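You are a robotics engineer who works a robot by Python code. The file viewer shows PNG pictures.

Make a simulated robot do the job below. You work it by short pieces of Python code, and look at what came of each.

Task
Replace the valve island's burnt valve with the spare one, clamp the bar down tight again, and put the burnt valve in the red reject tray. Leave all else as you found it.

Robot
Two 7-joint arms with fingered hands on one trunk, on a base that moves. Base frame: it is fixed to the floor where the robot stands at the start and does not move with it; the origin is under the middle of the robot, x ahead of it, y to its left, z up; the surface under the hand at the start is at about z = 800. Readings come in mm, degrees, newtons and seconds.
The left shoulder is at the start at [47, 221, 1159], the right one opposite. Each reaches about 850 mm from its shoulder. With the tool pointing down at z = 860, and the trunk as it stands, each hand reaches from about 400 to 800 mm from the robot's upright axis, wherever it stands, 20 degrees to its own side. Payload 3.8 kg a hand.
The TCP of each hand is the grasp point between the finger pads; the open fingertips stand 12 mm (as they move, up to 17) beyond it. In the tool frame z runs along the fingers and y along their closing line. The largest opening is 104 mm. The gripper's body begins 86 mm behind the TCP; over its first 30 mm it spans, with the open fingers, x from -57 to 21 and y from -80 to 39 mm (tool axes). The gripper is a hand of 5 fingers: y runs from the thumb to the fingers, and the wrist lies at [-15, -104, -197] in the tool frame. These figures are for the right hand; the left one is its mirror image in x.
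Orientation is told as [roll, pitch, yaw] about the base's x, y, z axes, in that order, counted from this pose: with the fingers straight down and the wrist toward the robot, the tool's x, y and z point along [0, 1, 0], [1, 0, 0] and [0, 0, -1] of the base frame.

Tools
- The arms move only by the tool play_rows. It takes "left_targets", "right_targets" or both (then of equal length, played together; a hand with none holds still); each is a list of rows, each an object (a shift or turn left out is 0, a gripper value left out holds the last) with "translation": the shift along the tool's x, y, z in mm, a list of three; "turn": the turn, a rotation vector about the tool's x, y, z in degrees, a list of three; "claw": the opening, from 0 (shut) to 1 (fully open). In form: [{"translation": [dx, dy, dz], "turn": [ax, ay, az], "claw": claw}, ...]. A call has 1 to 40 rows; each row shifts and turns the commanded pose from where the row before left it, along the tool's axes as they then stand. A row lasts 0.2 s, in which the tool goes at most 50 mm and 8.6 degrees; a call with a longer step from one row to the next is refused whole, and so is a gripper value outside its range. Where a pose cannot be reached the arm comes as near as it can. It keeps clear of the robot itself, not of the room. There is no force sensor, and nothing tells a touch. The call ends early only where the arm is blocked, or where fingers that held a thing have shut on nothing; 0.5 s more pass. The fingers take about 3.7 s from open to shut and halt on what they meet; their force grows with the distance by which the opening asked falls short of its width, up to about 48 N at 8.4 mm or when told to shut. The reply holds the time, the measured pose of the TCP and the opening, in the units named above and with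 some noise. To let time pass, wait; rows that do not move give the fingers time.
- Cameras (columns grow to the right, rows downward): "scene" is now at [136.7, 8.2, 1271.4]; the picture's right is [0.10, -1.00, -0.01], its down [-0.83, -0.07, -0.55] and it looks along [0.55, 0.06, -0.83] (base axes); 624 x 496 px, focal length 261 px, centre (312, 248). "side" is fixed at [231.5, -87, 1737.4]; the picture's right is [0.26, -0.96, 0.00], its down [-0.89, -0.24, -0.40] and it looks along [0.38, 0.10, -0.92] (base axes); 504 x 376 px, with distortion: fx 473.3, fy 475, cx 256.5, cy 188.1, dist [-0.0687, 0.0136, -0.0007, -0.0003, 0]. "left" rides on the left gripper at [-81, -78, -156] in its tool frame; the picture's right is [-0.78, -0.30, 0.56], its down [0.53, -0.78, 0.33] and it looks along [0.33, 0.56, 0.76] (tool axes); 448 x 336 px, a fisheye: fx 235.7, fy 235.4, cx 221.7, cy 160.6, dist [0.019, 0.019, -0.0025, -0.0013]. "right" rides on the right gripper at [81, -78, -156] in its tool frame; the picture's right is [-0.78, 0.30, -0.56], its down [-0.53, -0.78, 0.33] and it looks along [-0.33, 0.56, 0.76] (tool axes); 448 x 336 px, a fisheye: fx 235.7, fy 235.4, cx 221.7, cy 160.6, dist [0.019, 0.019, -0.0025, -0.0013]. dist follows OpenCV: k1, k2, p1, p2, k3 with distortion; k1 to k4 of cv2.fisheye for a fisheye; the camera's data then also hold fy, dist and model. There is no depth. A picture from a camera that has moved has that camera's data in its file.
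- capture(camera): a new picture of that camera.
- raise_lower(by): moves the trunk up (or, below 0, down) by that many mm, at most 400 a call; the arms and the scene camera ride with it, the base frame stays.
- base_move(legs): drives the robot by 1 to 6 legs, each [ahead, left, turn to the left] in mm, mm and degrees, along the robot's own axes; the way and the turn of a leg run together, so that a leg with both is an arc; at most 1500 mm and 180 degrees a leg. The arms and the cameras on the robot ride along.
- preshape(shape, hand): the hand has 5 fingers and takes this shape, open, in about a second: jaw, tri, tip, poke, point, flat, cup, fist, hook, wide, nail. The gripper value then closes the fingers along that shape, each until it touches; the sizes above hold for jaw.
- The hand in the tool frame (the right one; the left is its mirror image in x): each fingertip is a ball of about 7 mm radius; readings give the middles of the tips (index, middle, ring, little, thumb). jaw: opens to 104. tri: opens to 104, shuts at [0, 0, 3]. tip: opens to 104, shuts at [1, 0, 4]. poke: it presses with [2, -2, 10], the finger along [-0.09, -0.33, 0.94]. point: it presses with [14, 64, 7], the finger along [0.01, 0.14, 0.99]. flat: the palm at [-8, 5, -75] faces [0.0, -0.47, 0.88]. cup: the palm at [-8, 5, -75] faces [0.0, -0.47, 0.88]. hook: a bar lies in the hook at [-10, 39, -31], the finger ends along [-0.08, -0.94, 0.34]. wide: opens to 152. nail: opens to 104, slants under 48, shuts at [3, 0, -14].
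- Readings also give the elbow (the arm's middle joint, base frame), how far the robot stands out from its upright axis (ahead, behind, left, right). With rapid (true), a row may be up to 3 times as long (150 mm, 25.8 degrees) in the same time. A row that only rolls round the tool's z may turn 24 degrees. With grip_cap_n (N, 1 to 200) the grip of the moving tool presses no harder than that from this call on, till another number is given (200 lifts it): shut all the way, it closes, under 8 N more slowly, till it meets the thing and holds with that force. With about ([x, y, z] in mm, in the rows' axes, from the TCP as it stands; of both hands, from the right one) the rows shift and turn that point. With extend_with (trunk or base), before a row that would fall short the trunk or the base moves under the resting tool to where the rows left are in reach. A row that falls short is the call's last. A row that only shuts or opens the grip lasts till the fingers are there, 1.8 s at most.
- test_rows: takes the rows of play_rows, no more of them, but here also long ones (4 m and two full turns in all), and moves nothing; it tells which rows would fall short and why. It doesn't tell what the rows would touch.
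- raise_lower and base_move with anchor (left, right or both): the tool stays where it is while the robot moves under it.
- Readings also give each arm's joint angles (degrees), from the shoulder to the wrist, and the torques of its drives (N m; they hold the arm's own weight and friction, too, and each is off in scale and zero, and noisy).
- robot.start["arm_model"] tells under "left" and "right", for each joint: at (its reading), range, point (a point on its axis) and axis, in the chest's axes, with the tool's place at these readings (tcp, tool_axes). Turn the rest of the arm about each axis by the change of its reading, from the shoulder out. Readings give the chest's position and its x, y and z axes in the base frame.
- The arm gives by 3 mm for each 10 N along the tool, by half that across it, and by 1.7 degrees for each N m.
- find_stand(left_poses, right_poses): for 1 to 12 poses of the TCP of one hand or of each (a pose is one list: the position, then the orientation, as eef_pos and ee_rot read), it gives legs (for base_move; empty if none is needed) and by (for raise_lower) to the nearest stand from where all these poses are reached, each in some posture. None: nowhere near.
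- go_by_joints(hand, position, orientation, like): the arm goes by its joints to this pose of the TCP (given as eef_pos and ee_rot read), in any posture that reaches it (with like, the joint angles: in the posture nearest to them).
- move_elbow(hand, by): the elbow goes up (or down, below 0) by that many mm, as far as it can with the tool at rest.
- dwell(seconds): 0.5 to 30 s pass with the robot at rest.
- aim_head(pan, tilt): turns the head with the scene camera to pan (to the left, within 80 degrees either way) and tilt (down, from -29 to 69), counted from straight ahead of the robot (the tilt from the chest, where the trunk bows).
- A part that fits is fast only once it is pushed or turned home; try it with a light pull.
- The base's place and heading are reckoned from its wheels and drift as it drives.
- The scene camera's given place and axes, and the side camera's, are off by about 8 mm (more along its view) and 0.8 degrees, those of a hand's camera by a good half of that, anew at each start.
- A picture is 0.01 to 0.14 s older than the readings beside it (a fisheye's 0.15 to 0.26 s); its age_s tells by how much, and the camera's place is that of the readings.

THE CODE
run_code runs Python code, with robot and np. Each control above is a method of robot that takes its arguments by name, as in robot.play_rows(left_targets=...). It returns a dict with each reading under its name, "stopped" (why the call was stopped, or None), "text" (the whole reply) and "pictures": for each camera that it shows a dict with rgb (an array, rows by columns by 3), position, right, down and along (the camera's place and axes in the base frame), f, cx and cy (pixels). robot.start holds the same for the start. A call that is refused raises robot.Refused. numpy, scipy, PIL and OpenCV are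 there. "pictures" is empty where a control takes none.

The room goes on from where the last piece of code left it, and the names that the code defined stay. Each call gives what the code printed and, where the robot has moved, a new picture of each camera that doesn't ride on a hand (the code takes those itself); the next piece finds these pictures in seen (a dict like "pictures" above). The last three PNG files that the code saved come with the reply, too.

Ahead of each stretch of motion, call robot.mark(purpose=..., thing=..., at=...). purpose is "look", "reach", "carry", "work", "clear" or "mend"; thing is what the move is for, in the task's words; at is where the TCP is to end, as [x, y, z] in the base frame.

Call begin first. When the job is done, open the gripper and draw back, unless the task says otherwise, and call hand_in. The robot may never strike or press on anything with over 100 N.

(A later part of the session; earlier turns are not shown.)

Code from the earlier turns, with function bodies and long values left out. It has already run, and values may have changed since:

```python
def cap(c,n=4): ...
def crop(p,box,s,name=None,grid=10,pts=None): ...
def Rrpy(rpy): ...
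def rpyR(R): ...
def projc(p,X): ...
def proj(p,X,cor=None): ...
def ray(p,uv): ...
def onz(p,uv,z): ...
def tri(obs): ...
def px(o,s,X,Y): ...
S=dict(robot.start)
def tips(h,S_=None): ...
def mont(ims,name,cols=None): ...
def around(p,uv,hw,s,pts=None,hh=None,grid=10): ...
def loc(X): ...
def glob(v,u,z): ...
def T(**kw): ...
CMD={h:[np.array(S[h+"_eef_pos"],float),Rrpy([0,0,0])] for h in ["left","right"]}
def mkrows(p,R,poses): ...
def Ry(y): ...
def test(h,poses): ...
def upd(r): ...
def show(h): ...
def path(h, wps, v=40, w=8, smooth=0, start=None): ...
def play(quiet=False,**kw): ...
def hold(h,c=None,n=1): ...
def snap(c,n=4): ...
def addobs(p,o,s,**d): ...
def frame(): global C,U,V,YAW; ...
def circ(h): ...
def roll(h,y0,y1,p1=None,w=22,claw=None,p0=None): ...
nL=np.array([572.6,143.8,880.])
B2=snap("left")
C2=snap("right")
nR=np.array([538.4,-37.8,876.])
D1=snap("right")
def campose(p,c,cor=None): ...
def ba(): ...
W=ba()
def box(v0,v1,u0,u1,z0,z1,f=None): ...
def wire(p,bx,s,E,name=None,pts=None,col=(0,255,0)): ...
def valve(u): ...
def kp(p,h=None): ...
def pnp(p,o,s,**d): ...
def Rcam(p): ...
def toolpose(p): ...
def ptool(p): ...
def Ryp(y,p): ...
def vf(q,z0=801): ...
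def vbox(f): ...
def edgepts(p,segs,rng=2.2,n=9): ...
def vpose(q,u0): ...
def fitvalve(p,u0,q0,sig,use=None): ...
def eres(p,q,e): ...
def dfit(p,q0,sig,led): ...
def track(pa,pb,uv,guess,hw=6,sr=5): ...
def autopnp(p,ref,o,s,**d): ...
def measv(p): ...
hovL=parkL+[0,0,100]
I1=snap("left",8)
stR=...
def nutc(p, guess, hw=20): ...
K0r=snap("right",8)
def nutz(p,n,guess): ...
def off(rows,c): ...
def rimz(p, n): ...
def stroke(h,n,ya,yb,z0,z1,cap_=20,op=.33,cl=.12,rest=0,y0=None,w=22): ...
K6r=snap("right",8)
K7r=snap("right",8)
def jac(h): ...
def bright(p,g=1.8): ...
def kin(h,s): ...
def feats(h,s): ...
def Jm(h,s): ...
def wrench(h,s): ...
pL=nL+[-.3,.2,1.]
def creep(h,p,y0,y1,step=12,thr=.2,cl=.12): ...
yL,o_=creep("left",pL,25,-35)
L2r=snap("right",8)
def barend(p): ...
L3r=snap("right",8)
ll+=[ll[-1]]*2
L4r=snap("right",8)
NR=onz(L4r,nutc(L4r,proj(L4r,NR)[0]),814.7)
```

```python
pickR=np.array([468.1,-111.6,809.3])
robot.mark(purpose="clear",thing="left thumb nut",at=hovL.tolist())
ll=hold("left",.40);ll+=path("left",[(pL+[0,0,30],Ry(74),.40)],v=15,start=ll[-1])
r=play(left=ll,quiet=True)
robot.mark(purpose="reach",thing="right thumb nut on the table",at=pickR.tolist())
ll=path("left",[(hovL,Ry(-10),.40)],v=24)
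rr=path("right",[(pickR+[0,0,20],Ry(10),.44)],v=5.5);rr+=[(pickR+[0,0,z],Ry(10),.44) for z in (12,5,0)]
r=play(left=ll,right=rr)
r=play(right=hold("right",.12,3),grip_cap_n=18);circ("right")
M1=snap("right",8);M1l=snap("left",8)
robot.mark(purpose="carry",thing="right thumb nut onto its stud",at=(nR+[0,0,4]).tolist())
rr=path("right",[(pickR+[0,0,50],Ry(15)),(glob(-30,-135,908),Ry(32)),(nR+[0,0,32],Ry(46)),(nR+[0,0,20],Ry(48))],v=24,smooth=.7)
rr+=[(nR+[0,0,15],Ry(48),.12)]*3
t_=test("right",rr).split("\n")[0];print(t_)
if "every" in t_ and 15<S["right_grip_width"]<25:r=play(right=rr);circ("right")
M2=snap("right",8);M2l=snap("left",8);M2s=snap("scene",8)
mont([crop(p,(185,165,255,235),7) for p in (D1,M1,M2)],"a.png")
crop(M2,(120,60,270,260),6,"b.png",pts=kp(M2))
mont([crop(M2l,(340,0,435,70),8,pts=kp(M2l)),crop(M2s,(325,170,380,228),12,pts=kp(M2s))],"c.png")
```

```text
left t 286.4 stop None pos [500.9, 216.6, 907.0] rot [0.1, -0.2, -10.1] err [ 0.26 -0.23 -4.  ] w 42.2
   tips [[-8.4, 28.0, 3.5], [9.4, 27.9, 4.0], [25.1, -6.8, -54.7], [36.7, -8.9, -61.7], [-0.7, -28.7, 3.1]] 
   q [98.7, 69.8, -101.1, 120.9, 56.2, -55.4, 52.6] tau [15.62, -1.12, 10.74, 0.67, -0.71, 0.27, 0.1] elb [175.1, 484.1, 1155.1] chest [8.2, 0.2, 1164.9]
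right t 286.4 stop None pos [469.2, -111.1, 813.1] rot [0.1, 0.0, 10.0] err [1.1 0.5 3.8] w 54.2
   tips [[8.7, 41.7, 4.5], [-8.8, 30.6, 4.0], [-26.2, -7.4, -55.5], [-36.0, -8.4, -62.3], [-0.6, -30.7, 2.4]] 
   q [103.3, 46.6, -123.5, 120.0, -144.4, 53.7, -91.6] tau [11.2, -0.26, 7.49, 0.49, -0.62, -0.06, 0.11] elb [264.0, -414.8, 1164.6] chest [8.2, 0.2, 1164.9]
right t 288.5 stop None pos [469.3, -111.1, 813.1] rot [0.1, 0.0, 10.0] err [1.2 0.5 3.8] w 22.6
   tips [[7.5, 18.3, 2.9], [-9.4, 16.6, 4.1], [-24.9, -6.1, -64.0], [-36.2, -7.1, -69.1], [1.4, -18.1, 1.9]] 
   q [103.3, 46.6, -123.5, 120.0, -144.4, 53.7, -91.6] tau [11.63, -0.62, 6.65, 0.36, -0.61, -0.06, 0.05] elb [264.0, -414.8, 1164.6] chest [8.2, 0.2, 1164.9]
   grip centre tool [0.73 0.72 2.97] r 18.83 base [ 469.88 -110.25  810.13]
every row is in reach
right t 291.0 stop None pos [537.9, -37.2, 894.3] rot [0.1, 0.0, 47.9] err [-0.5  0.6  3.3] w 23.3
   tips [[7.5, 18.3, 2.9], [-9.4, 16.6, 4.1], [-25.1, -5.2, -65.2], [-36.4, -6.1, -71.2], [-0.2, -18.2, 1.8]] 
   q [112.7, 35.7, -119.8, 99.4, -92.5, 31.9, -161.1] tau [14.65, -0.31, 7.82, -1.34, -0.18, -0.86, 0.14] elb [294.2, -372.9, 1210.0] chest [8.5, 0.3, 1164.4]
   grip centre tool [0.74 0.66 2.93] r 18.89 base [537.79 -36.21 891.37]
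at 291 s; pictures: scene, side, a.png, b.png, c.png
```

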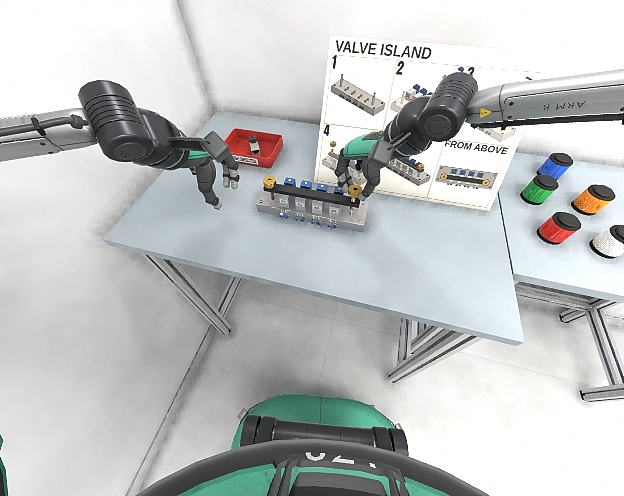

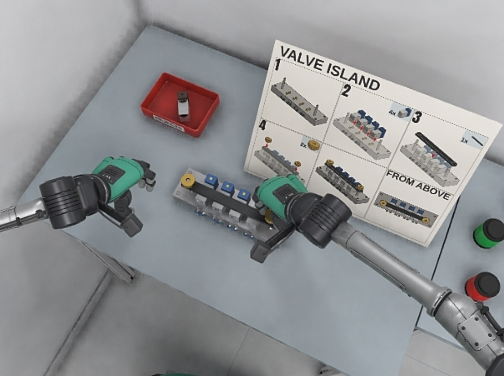

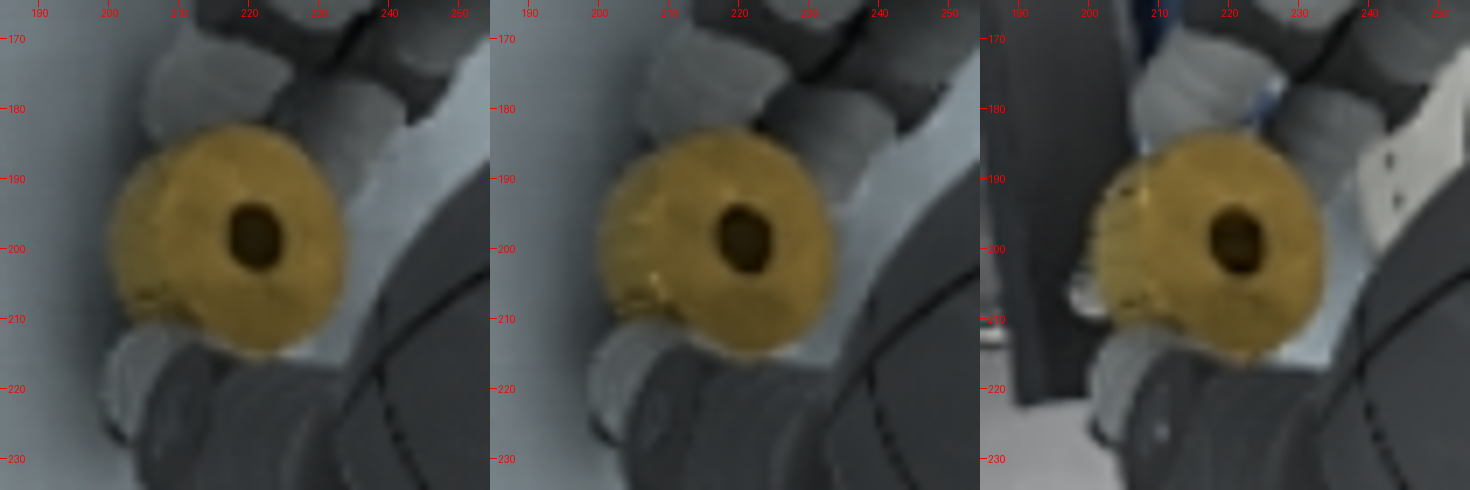

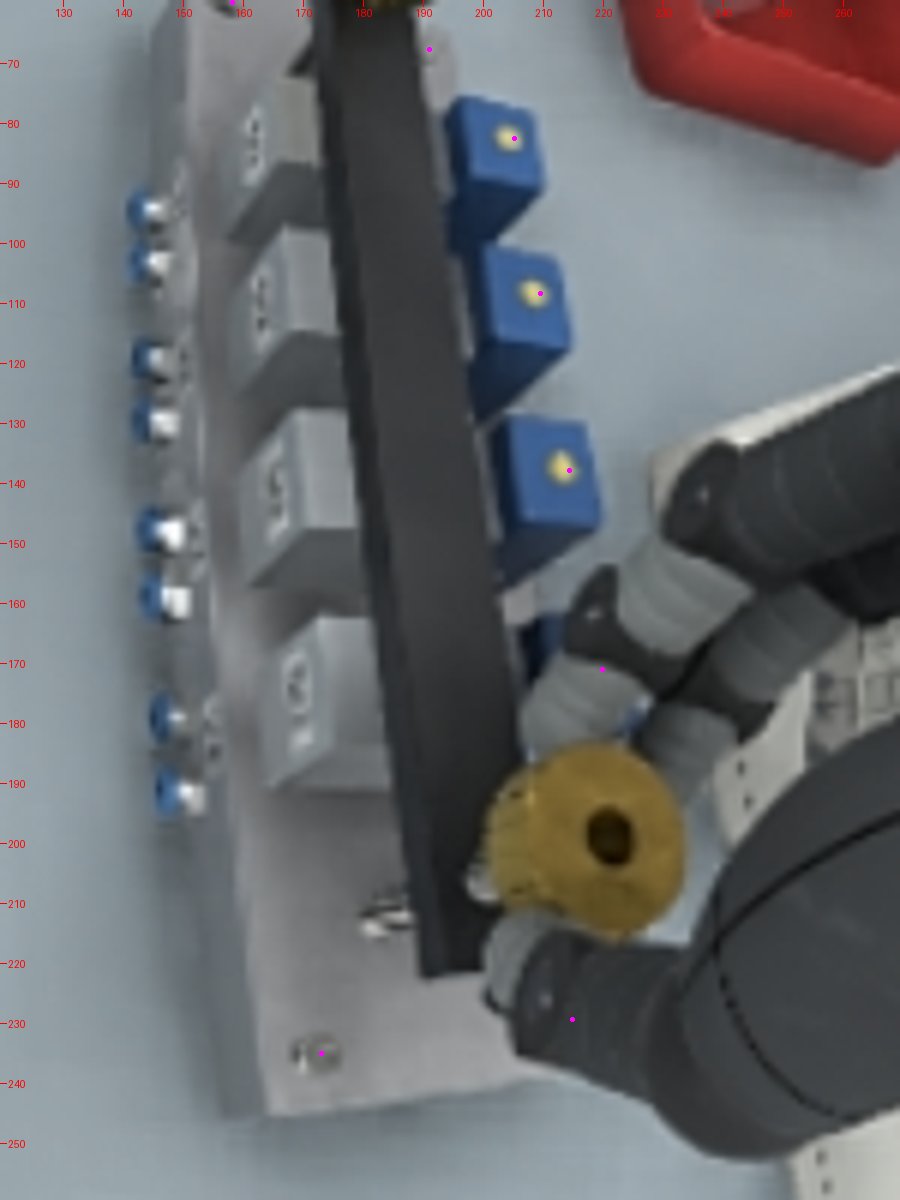

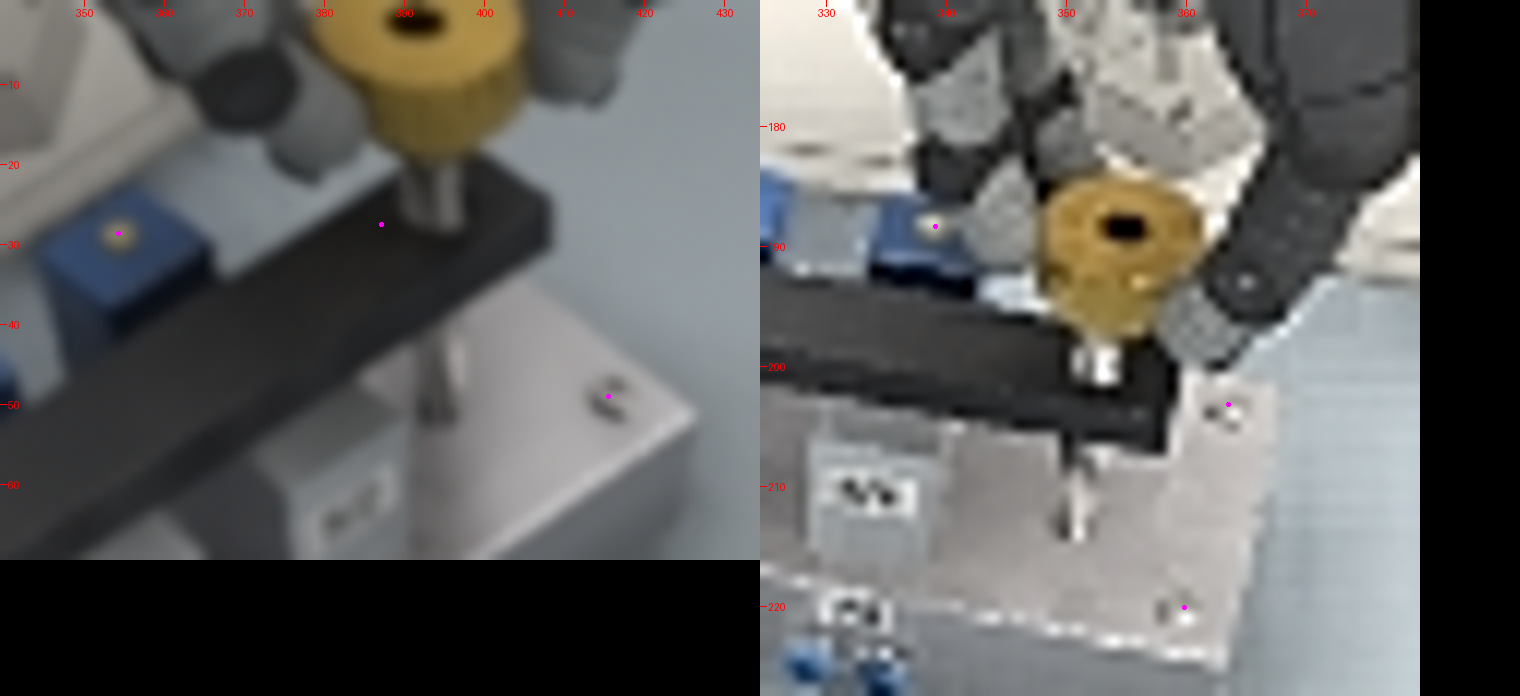

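```python
REFM=dict(l1=(508,138),l2=(534,293),l3=(562,468),sFR=(318,1054));pnp(M2,(120,60),6,**REFM)
REFI=dict(l1=(294,459),l2=(482,335),l3=(663,220),l4=(838,106),sFL=(207,937),sFR=(1266,248));autopnp(M2l,I1,(235,15),7,**REFI)
X,r1=tri([(M2,nutc(M2,(221,199))),(M2l,px((340,0),8,415,22))]);print(loc(X),r1,X-W["nR"],X-stR);ptool(M2)
d=(W["nR"]+stR)/2-X;d[2]=0;print(d)
nR2=nR+d;dzR=X[2]-CMD["right"][0][2];print("nut top - cmd z",dzR)
if np.linalg.norm(d)<2.5:
    r=play(right=[(nR2+[0,0,z],Ry(48),.12) for z in (14,12.8,11.6,10.4,9.2,8,7,7,7)]);print(wrench("right",S))
M3=snap("right",8);M3l=snap("left",8);autopnp(M3,M2,(120,60),6,**REFM);autopnp(M3l,I1,(235,15),7,**REFI)
X,r1=tri([(M3,nutc(M3,(221,199))),(M3l,nutc(M3l,np.maximum(proj(M3l,X-[0,0,8])[0],7)))]);print(loc(X),r1)
mont([crop(M3l,(350,0,435,60),8),crop(M3,(170,165,255,240),8)],"a.png")
```

```text
pnp [ 0.62  0.12  0.13 -0.02  0.08  0.12] res 0.2587457560537416
{'l1': array([291., 457.]), 'l2': array([480., 333.]), 'l3': array([663., 216.]), 'l4': array([838., 102.]), 'sFL': array([206., 941.]), 'sFR': array([1268.,  243.])}
pnp [ 0.02 -0.49  0.07  0.08 -0.04  0.09] res 0.19917895719911627
[  1.08 -93.18 897.12] [-0.18  0.07 -0.17 -0.16] [ 0.77 -1.42 16.6 ] [ 1.35 -1.37 19.3 ]
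tool by camera [ -0.89 -93.47 895.74] [ 0.09 -0.11 47.72] minus cmd [-0.63 -0.29  4.74]
[-1.06  1.4   0.  ]
nut top - cmd z 6.116083968085377
right t 292.9 stop None pos [538.8, -37.8, 886.6] rot [0.1, -0.1, 47.9] err [ 1.46 -1.4   3.6 ] w 22.0
   tips [[7.5, 18.3, 2.9], [-9.4, 16.6, 4.1], [-25.1, -5.2, -65.2], [-36.4, -6.1, -71.2], [0.5, -18.0, 2.6]] 
   q [111.8, 35.4, -120.2, 99.1, -93.7, 31.1, -160.3] tau [14.1, -0.31, 8.2, -1.38, -0.17, -0.86, 0.1] elb [292.7, -370.5, 1207.0] chest [8.4, 0.2, 1164.4]
[ 0.4   0.21 -0.01 -0.   -0.   -0.02]
{'l1': array([533., 118.]), 'l2': array([562., 275.]), 'l3': array([592., 453.]), 'sFR': array([ 345., 1053.])}
pnp [ 0.78 -0.67 -0.73  0.07  0.1   0.14] res 0.32383530890814427
{'l1': array([293., 456.]), 'l2': array([482., 332.]), 'l3': array([663., 215.]), 'l4': array([838., 101.]), 'sFR': array([1270.,  243.])}
pnp [-0.08 -0.36 -0.02  0.04 -0.05 -0.  ] res 0.2580650932206936
[ -0.47 -92.32 889.01] [-0.14  0.05 -0.13 -0.13]
at 293 s; pictures: scene, side, a.png
```

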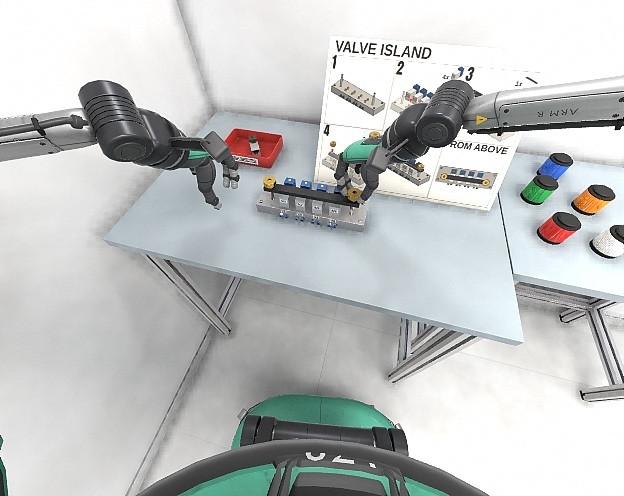

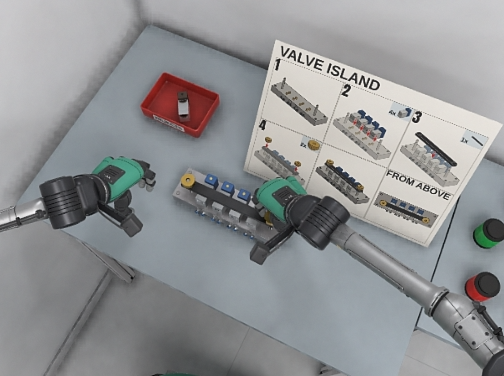

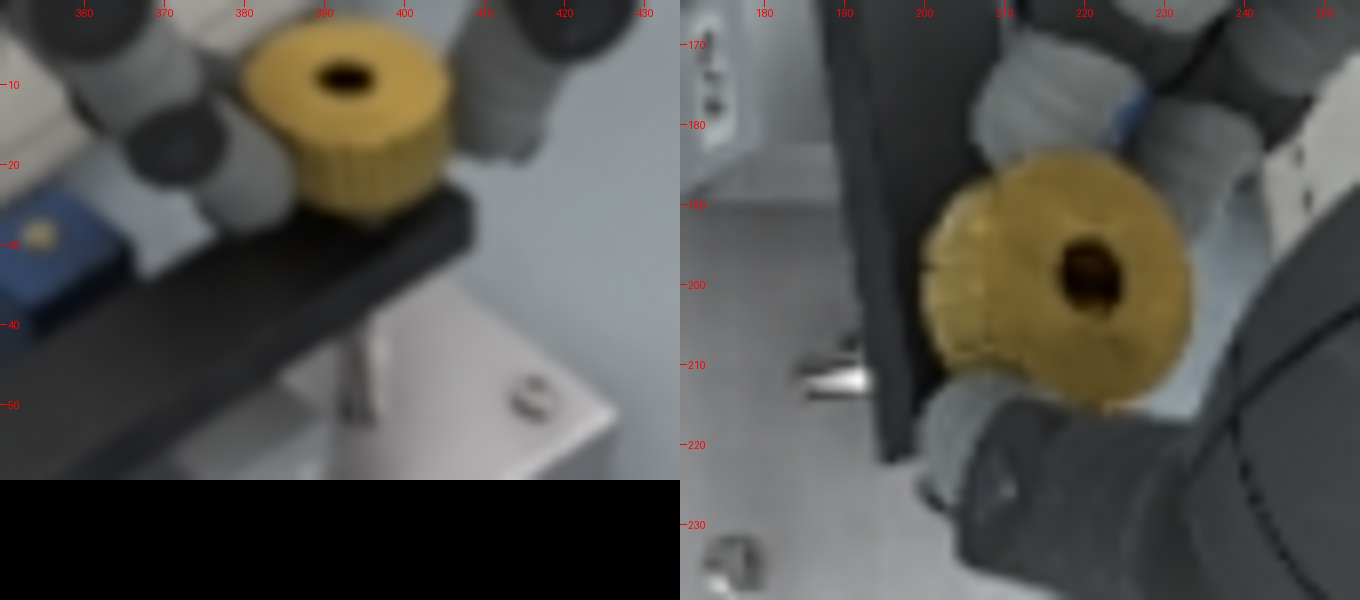

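```python
robot.mark(purpose="work",thing="screw down the right thumb nut",at=nR.tolist())
nRc=nR+[-.5,.6,0]
def rtop():
    p=snap("left",8);dd={}
    for k in ("l1","l2","l3","sFR","sFL"):
        uv,mx=track(I1,p,px((235,15),7,*REFI[k]),proj(p,W[k])[0])
        if mx>.65:dd[k]=tuple((uv-(235,15)+.5)*7)
    pnp(p,(235,15),7,**dd);return p
r=play(right=[(nR2+[0,0,z],Ry(48),.12) for z in (5.3,3.6,1.8,1.8)],quiet=True);print(wrench("right",S))
N0=rtop()
rr=roll("right",48,-132,p1=nRc+[0,0,1.0],w=18)
r=play(right=rr);circ("right");print(wrench("right",S));N1=rtop();N1r=snap("right",8)
if not r["stopped"] and "short" not in r["text"]:
    r=stroke("right",nRc,48,-132,2.2,1.2,cap_=18,rest=2);print(wrench("right",S))
N2=rtop();N2r=snap("right",8)
REFC=dict(l4=(292,604),sBR=(121,311),sFR=(348,293));autopnp(N2r,C2,(130,130),5,**REFC);print(rimz(C2,"nR"),rimz(N2r,"nR"))
mont([crop(p,(350,0,435,60),6) for p in (N0,N1,N2)],"a.png")
mont([crop(p,(140,165,250,270),6) for p in (C2,N2r)],"b.png")
```

```text
[ 0.74  3.23 -4.46 -0.   -0.   -0.03]
pnp [ 0.61 -0.28 -0.19  0.04  0.03  0.05] res 0.21374665523551073
right t 296.9 stop None pos [539.4, -36.1, 881.5] rot [0.3, 0.0, -132.1] err [1.5 1.1 4.5] w 21.5
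   tips [[7.9, 16.7, 2.8], [-9.3, 16.4, 4.1], [-25.1, -5.2, -65.2], [-36.4, -6.1, -71.2], [0.5, -18.1, 2.0]] 
   q [93.1, -13.9, -105.8, 24.0, -85.3, 116.5, -11.3] tau [13.88, -1.35, 1.8, -0.59, 0.23, 0.51, -0.01] elb [322.9, -121.6, 1132.4] chest [7.3, -1.1, 1162.0]
   grip centre tool [-0.42  0.28  2.97] r 18.4 base [538.91 -36.04 878.53]
[-1.61  0.62 -4.64 -0.   -0.    0.01]
pnp [ 0.46 -0.25  0.02  0.03 -0.02  0.06] res 0.37741391601143454
right t 303.9 stop None pos [536.9, -36.4, 880.4] rot [0.1, -0.3, -132.6] err [-1.   0.8  3.2] w 19.4
   tips [[8.7, 15.9, 4.8], [-9.3, 16.4, 4.1], [-24.6, -4.2, -66.1], [-37.6, -5.7, -70.4], [0.5, -18.1, 2.0]] 
   q [94.1, -15.1, -112.0, 22.6, -78.9, 115.6, -11.8] tau [16.46, -2.61, 2.66, -1.16, 0.55, 1.29, 0.03] elb [321.3, -116.6, 1132.6] chest [8.2, -0.1, 1162.7]
   grip centre tool [-0.74  0.19  3.63] r 18.33 base [536.22 -36.05 876.77]
[-3.45  2.42  1.9  -0.   -0.   -0.08]
pnp [ 0.12 -1.05  0.42  0.06 -0.05 -0.09] res 0.4825728607545585
{'l4': array([274., 594.]), 'sBR': array([119., 301.]), 'sFR': array([349., 287.])}
pnp [-0.61  1.24  0.91 -0.23 -0.11  0.01] res 1.167488436361026
880.25 883.4
at 304 s; pictures: scene, side, a.png, b.png
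```

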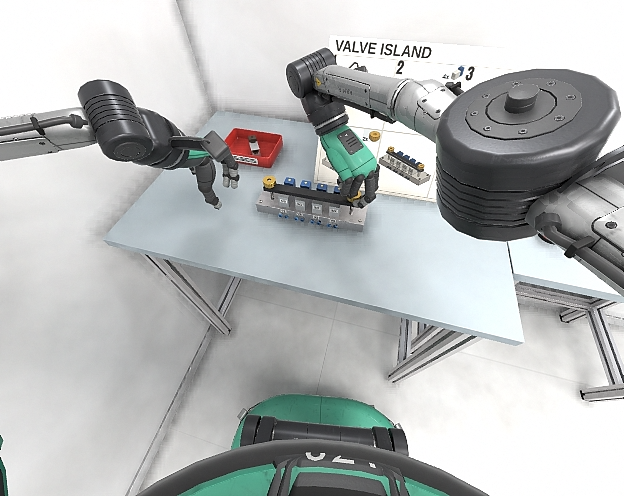

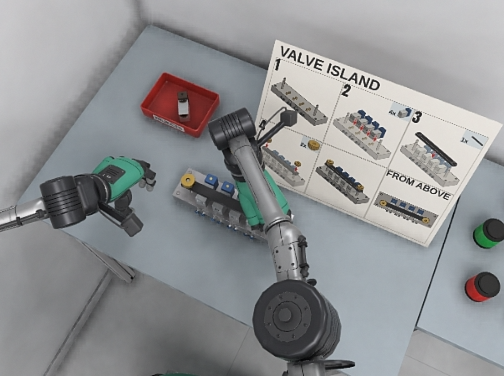

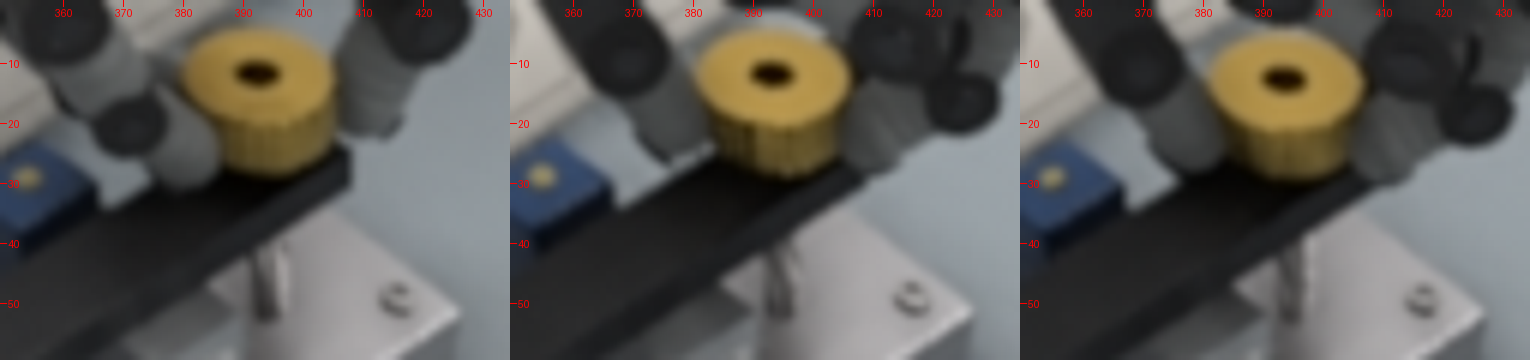

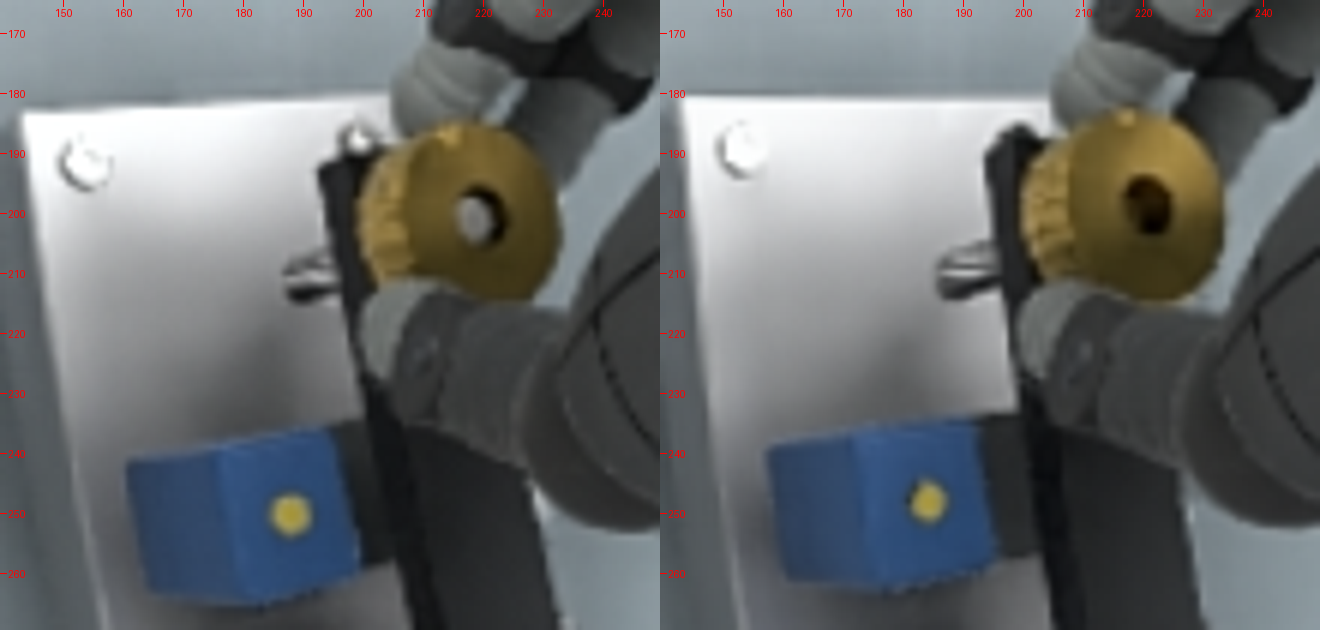

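```python
print([rimz(p,"nR") for p in (B2,N0,N1,N2)])
NN=[]
for i in range(2,7):
    z=max(2.9-.62*i,-.9)
    r=stroke("right",nRc,48,-132,z,z-.6,cap_=18);w=wrench("right",S)
    p=rtop();NN.append(p);print("top",rimz(p,"nR"),"wrench",w)
    if r["stopped"] or "short" in r["text"] or S["right_grip_width"]<15 or w[5]<-.18:break
mont([crop(p,(350,0,435,60),6) for p in [B2]+NN],"a.png",3)
```

```text
[np.float64(880.2), np.float64(885.55), np.float64(885.05), np.float64(884.15)]
right t 310.7 stop None pos [539.2, -36.0, 878.3] rot [0.2, -0.2, -132.0] err [1.3  1.2  1.24] w 21.3
   tips [[9.2, 17.2, 4.1], [-9.1, 16.2, 3.0], [-24.6, -4.2, -66.1], [-37.0, -5.6, -71.1], [1.0, -17.9, 1.8]] 
   q [93.3, -14.9, -109.7, 22.7, -81.7, 115.7, -12.2] tau [16.5, -1.38, 1.98, -1.94, -0.03, 1.93, 0.09] elb [319.5, -116.5, 1129.7] chest [8.6, 0.1, 1163.1]
   grip centre tool [0.93 0.62 2.97] r 18.52 base [539.47 -37.1  875.34]
pnp [ 0.19 -1.26  0.89  0.07 -0.04 -0.11] res 0.4060599871026654
top 883.55 wrench [-4.22 -1.34  2.87 -0.   -0.   -0.02]
right t 317.7 stop None pos [539.1, -36.1, 878.2] rot [0.1, 0.0, -131.8] err [1.2  1.1  1.76] w 21.3
   tips [[9.2, 17.2, 4.1], [-9.6, 16.5, 2.6], [-25.1, -3.7, -64.9], [-36.9, -6.1, -70.0], [0.5, -19.6, 2.4]] 
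   q [93.6, -14.2, -109.5, 24.0, -81.7, 115.5, -11.7] tau [15.27, -0.91, 1.81, -2.13, -0.11, 1.43, 0.05] elb [323.1, -123.7, 1129.3] chest [7.4, -0.3, 1163.8]
   grip centre tool [ 0.43 -0.16  3.03] r 19.44 base [539.53 -36.28 875.17]
pnp [ 0.05 -0.34  0.52  0.02 -0.06 -0.01] res 0.37698069138694734
top 883.05 wrench [-2.98 -1.67 -0.37  0.    0.    0.03]
right t 324.6 stop None pos [538.0, -36.9, 878.4] rot [0.1, -0.1, -132.3] err [0.1  0.3  2.58] w 19.9
   tips [[9.0, 16.9, 3.2], [-8.1, 15.7, 5.1], [-24.9, -4.3, -65.8], [-37.1, -4.8, -71.6], [1.5, -18.6, 2.6]] 
   q [92.6, -14.3, -106.0, 23.4, -85.3, 116.3, -11.5] tau [15.84, -0.59, 2.25, -1.59, -0.06, 0.86, 0.05] elb [323.1, -120.2, 1129.1] chest [7.4, -0.1, 1164.0]
   grip centre tool [ 1.6  -0.08  3.63] r 18.52 base [539.24 -37.93 874.77]
pnp [ 0.18 -0.59  0.43  0.03 -0.06  0.  ] res 0.2936374462112994
top 882.45 wrench [-0.88 -0.13 -0.81  0.01  0.01  0.  ]
right t 331.6 stop None pos [538.1, -35.0, 877.8] rot [0.0, 0.4, -131.8] err [0.2 2.2 2.6] w 25.2
   tips [[8.5, 17.2, 3.0], [-8.1, 17.8, 2.0], [-26.7, -3.6, -65.6], [-37.8, -5.5, -69.7], [1.2, -16.6, 1.6]] 
   q [93.4, -14.8, -110.4, 22.9, -80.9, 115.0, -12.4] tau [16.23, -0.37, 1.78, -2.45, -0.44, 1.29, 0.12] elb [321.8, -122.4, 1130.4] chest [6.0, 0.1, 1164.6]
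   grip centre tool [-0.38  1.43  2.2 ] r 18.1 base [536.87 -35.8  875.59]
pnp [-0.42  0.08  0.22 -0.02 -0.08 -0.03] res 0.46476211505856924
top 882.1 wrench [-1.32 -1.95  0.71  0.    0.    0.01]
right t 338.4 stop None pos [534.7, -29.1, 878.0] rot [-0.6, 0.4, -130.9] err [-3.2   8.1   3.42] w 19.8
   tips [[7.1, 20.7, 3.7], [-8.7, 9.0, 0.0], [-25.4, -5.2, -65.9], [-37.1, -5.5, -71.2], [1.3, -14.0, 2.5]] 
   q [92.4, -14.2, -105.4, 24.3, -85.5, 115.9, -11.9] tau [17.96, 7.05, -0.73, -4.42, -3.28, 0.11, 0.6] elb [321.0, -122.0, 1127.8] chest [6.8, 2.2, 1162.9]
   grip centre tool [8.21 2.68 2.07] r 18.05 base [539.15 -36.48 875.83]
pnp [-0.02 -0.17 -0.07  0.    0.02 -0.09] res 0.34247568859819216
top 877.9 wrench [ 10.17 -10.64  -2.81  -0.    -0.    -0.01]
at 338 s; pictures: scene, side, a.png
```

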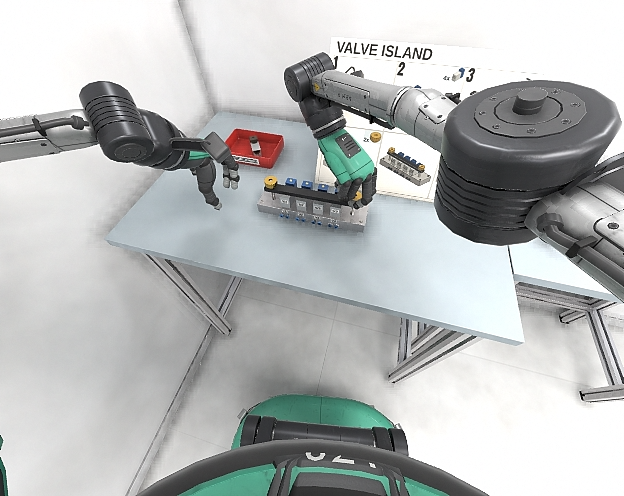

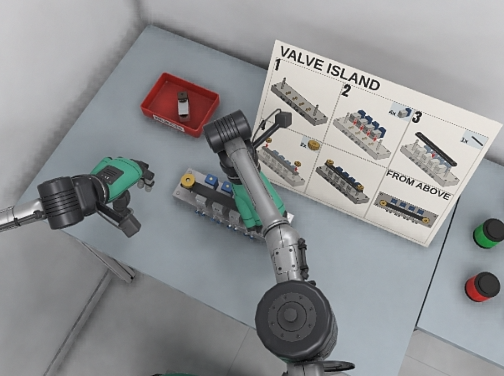

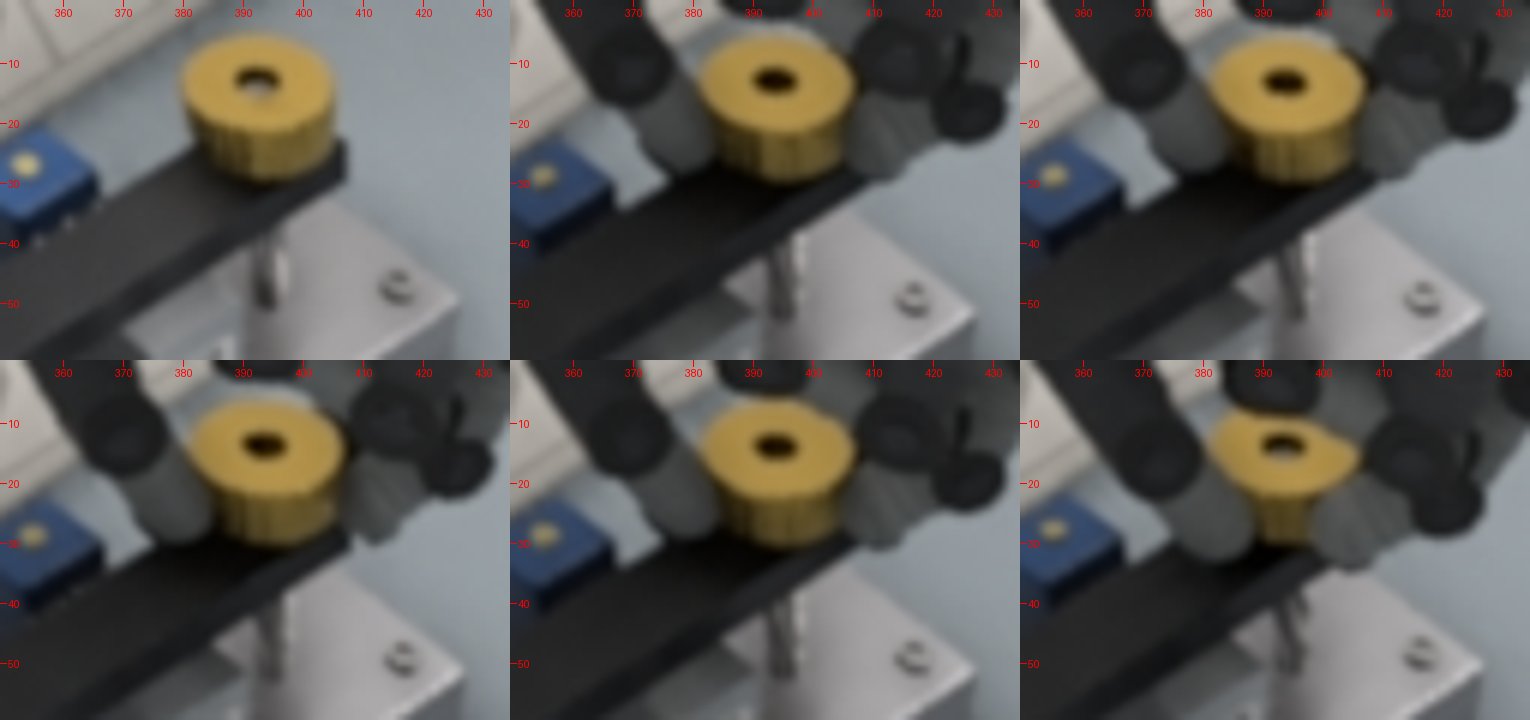

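```python
pR=nR+[-.2,.3,-.8]
robot.mark(purpose="work",thing="screw down the right thumb nut",at=pR.tolist())
rr=hold("right",.36)+roll("right",-132,48,p1=pR,claw=.36)+[(pR,Ry(48),.36)]+[(pR,Ry(48),.12)]*3
r=play(right=rr,grip_cap_n=26);circ("right");print(wrench("right",S))
p=rtop();print("top",rimz(p,"nR"),rimz(p,"nL"))
def creep(h,p,y0,y1,step=12,thr=.2,cl=.12,rate=15):
    y=y0;out=[]
    while y>y1+1e-6:
        yn=max(y-step,y1)
        r=play(**{h:roll(h,y,yn,p1=p,w=rate)},quiet=True);y=yn
        t=np.array(S[h+"_fingertips"])[[0,1,4]];w=wrench(h,S)
        print(y,"wrench",w,"tips",t.tolist(),"err",np.array(S[h+"_eef_pos"])-p,S[h+"_ee_rot"][2]);out.append((snap("left",8),snap("right",8)))
        if r["stopped"] or -w[5]>thr or t[2,2]<0 or t[:2,1].min()<12.5:break
    return y,out
yR,o_=creep("right",pR,48,-132,step=90,thr=.15)
mont([crop(p,(350,0,435,60),6)]+[crop(a,(350,0,435,60),6) for a,b in o_],"a.png",3)
```

```text
right t 343.9 stop None pos [547.9, -43.5, 876.0] rot [-0.3, -0.3, 47.6] err [ 9.7 -6.   0.8] w 13.8
   tips [[8.1, 17.7, 3.4], [-9.1, 5.8, 0.5], [-25.4, -5.9, -64.4], [-36.7, -6.6, -70.3], [-7.6, -3.8, -0.6]] 
   q [108.9, 36.2, -117.9, 97.7, -95.8, 31.9, -161.2] tau [11.19, -8.63, 10.12, 6.99, 2.52, -1.91, 0.59] elb [294.6, -373.1, 1192.9] chest [11.0, -2.3, 1162.0]
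   grip centre tool [5.45 3.16 1.1 ] r 14.78 base [546.01 -37.5  874.89]
[-14.07  10.73   1.5   -0.     0.     0.13]
pnp [-0.22 -0.09 -0.57  0.03  0.01 -0.02] res 0.2965484336147597
top 880.25 879.9
-42 wrench [ 6.2  11.65 -2.66 -0.    0.   -0.05] tips [[7.7, 18.0, 5.0], [-9.1, 11.7, 4.2], [-9.9, -10.3, 1.0]] err [-3.2 -4.7  1.8] -41.7
at 346 s; pictures: scene, side, a.png
```

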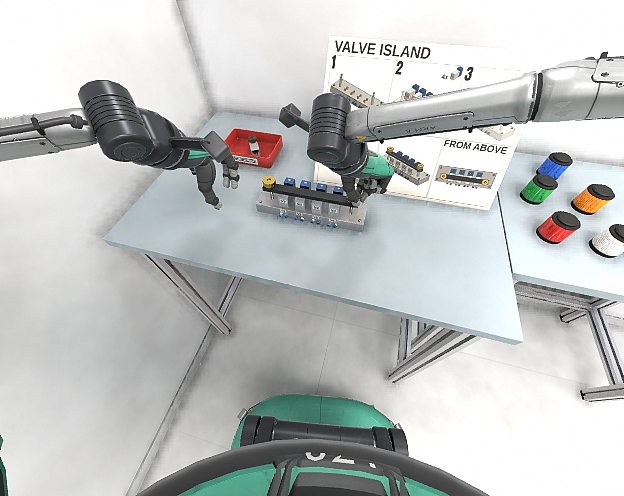

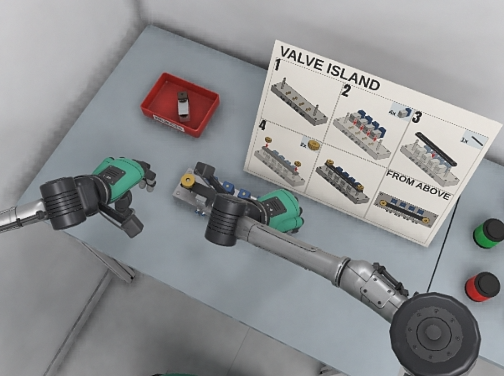

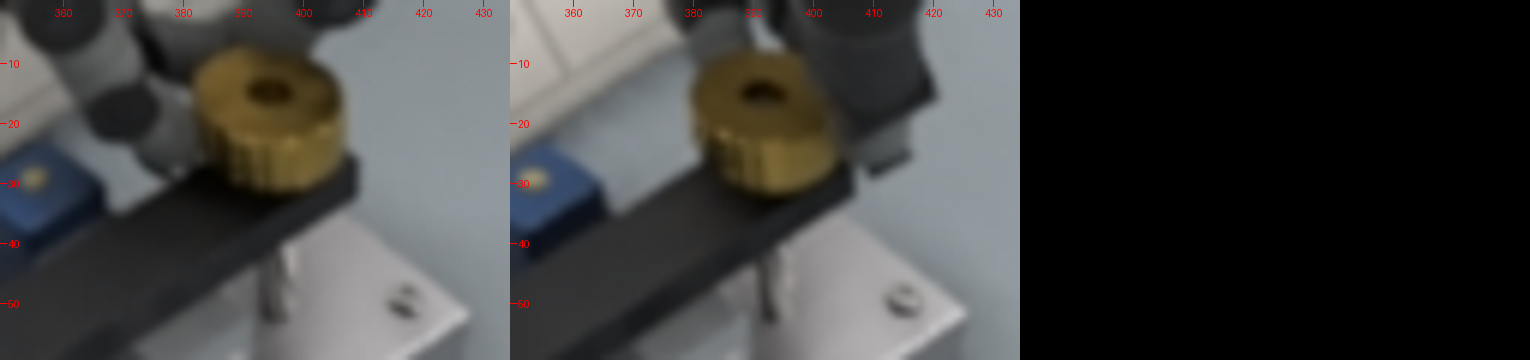

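```python
pR=nR+[0,.3,1.2]
robot.mark(purpose="mend",thing="regrip the right thumb nut",at=pR.tolist())
rr=hold("right",.36)+[(pR,Ry(-42),.36)]+roll("right",-42,8,p0=pR,claw=.36,w=16)+[(pR,Ry(8),.36)]
r=play(right=rr);print(wrench("right",S))
O1=rtop();O1r=snap("right",8);O1s=snap("scene",8);print("top",rimz(O1,"nR"),rimz(O1,"nL"))
wire(O1,(235,0,435,170),7,box(-10,10,-106,106,856.5,866.3),"a.png")
crop(O1r,(110,60,280,260),6,"b.png",pts=kp(O1r))
```

```text
right t 348.2 stop None pos [538.1, -36.7, 880.5] rot [-0.2, 0.2, 8.2] err [-0.3  0.8  3.3] w 37.4
   tips [[9.5, 26.7, 3.5], [-9.2, 26.1, 3.5], [-25.1, -7.1, -55.9], [-37.5, -7.8, -61.9], [-0.2, -26.3, 2.7]] 
   q [108.7, 30.1, -116.1, 104.4, -124.9, 56.7, -98.1] tau [13.75, -0.32, 7.46, -1.45, -0.54, -0.25, 0.09] elb [310.1, -344.0, 1195.7] chest [7.9, 0.5, 1163.5]
[ 0.26  0.33 -0.99  0.    0.   -0.01]
pnp [-1.06  0.23  0.4  -0.03 -0.13 -0.02] res 0.29693404622400976
top 880.8 880.0
at 348 s; pictures: scene, side, a.png, b.png
```

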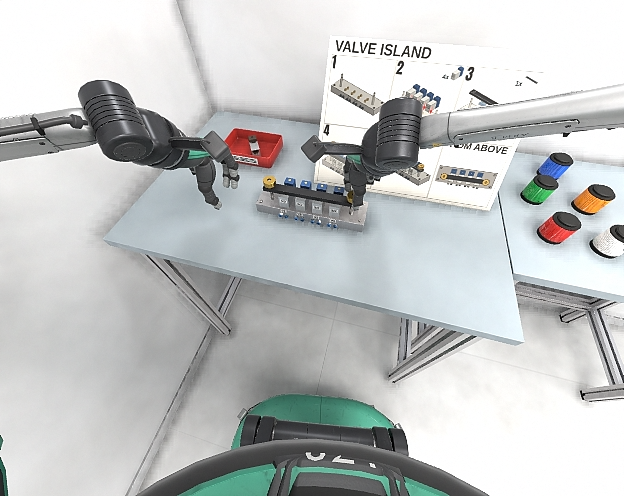

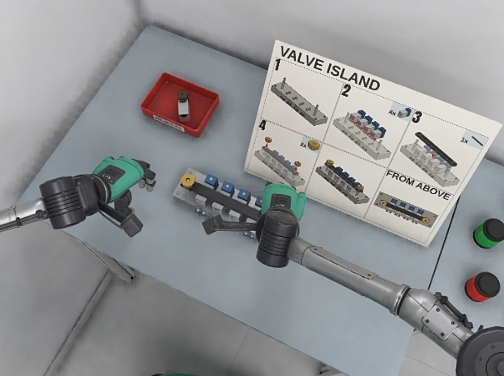

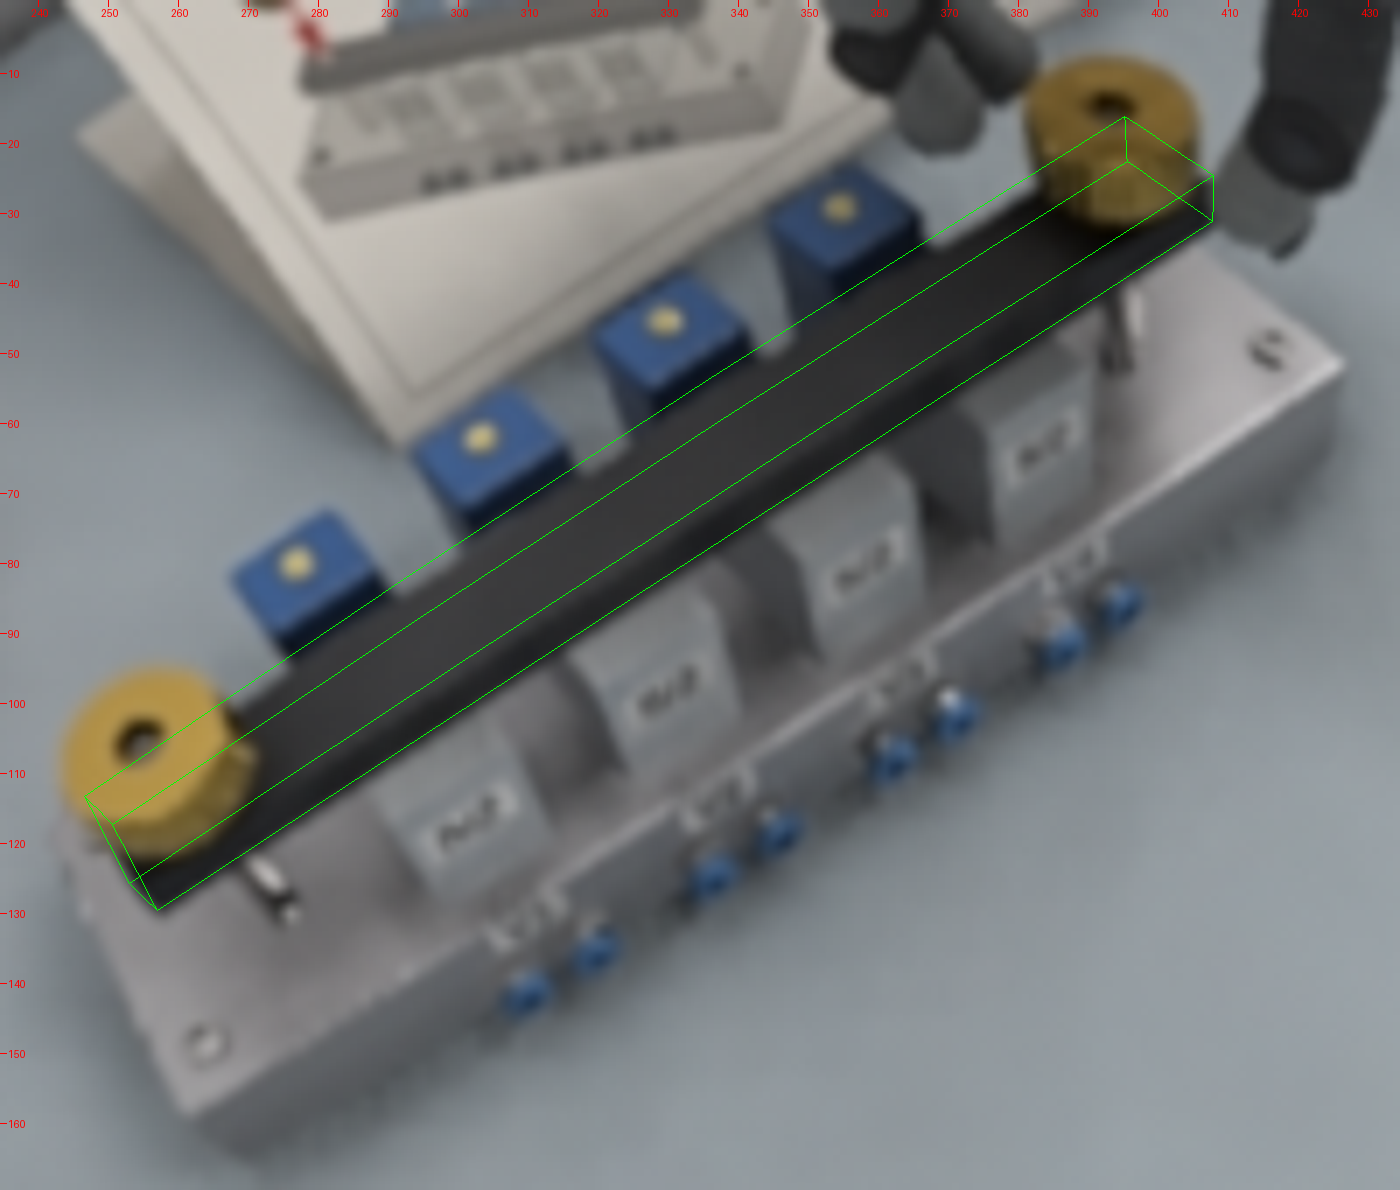

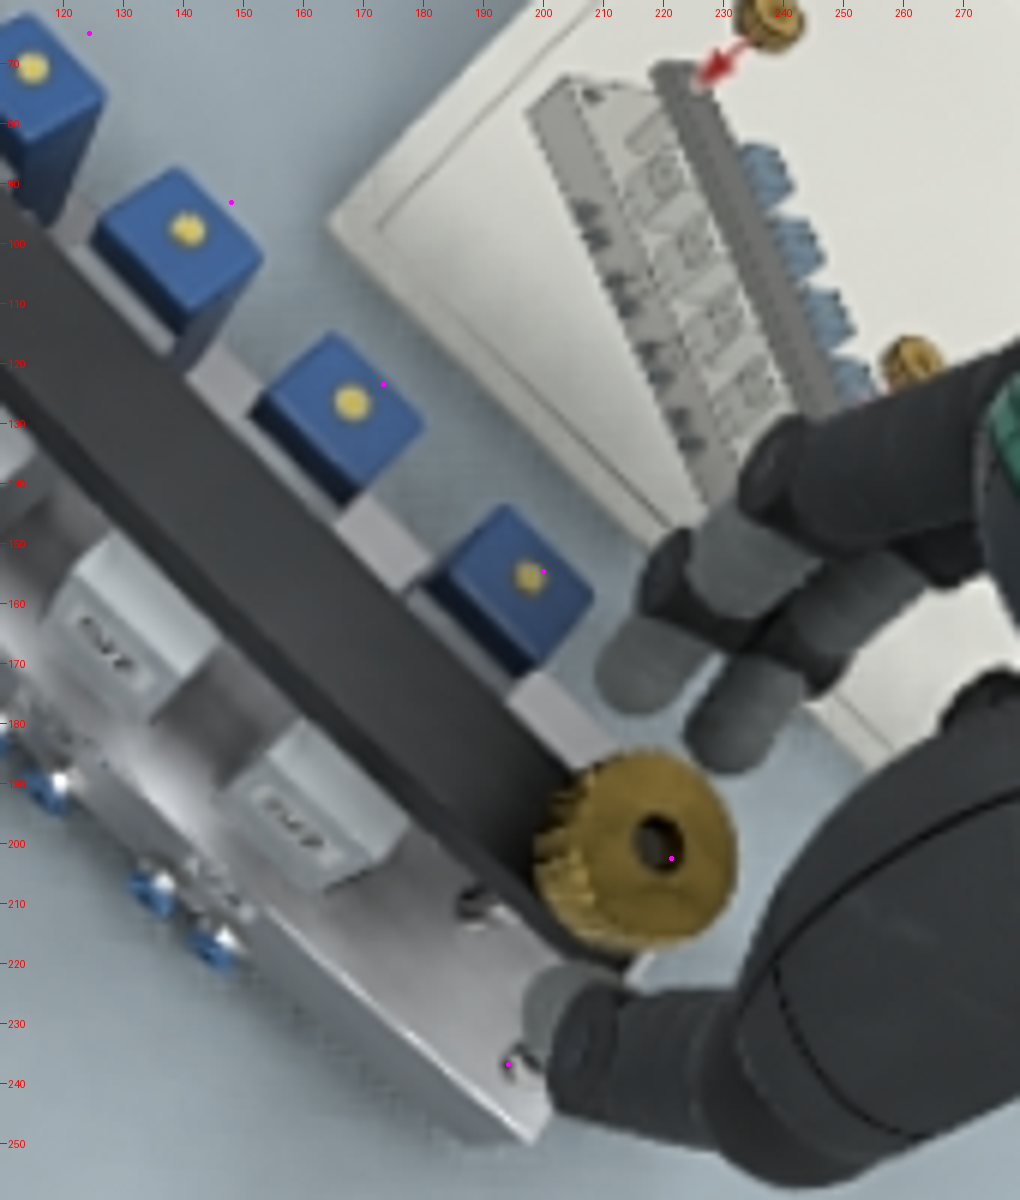

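```python
pR=nR+[0,.5,.5]
def gripok(h):
    t=np.array(S[h+"_fingertips"])[[0,1,4]];return abs(t[0,1]-t[1,1])<4 and t[2,1]<-15 and np.linalg.norm((np.array(S[h+"_eef_pos"])-CMD[h][0])[:2])<4
robot.mark(purpose="work",thing="tighten the right thumb nut",at=pR.tolist())
r=play(right=[(pR,Ry(8),.36)]+[(pR,Ry(8),.12)]*3,grip_cap_n=27);circ("right");print(wrench("right",S))
if gripok("right"):
    yR,o_=creep("right",pR,8,-130,step=46,thr=.16)
    mont([crop(a,(350,0,435,60),6) for a,b in o_],"a.png",3)
p=rtop();print("top",rimz(p,"nR"),rimz(p,"nL"))
```

```text
right t 349.9 stop None pos [537.1, -36.6, 878.6] rot [-0.3, 0.2, 7.9] err [-1.3  0.7  2.1] w 18.9
   tips [[9.1, 16.2, 4.3], [-8.5, 16.6, 3.6], [-24.9, -6.8, -63.8], [-36.7, -7.9, -68.9], [2.8, -16.6, 3.2]] 
   q [108.6, 30.0, -116.0, 104.5, -125.2, 56.9, -97.4] tau [15.01, 0.2, 7.83, -1.89, -0.97, -0.32, 0.08] elb [312.3, -345.4, 1197.5] chest [7.7, 0.7, 1163.5]
   grip centre tool [-0.05  0.95  3.7 ] r 17.78 base [538.04 -36.54 874.9 ]
[1.94 0.43 0.16 0.   0.   0.04]
-38 wrench [ 0.14 -3.82 -0.74 -0.    0.   -0.03] tips [[9.4, 16.6, 3.0], [-9.3, 16.4, 2.8], [-0.3, -16.9, 3.0]] err [-0.6  2.2  2.6] -38.0
-84 wrench [-3.28 -3.55  1.06  0.    0.   -0.06] tips [[9.4, 16.6, 3.0], [-9.7, 16.9, 2.7], [0.0, -17.3, 1.1]] err [0.2 2.6 2.7] -84.2
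-130 wrench [-5.46 -1.26  1.12  0.    0.   -0.05] tips [[8.0, 16.5, 2.8], [-9.7, 16.9, 2.7], [-0.7, -16.7, 2.8]] err [1.8 0.2 0.6] -130.0
pnp [-0.22  0.01  0.74 -0.04 -0.09 -0.05] res 0.369340208551975
top 880.6 880.15
at 354 s; pictures: scene, side, a.png
```

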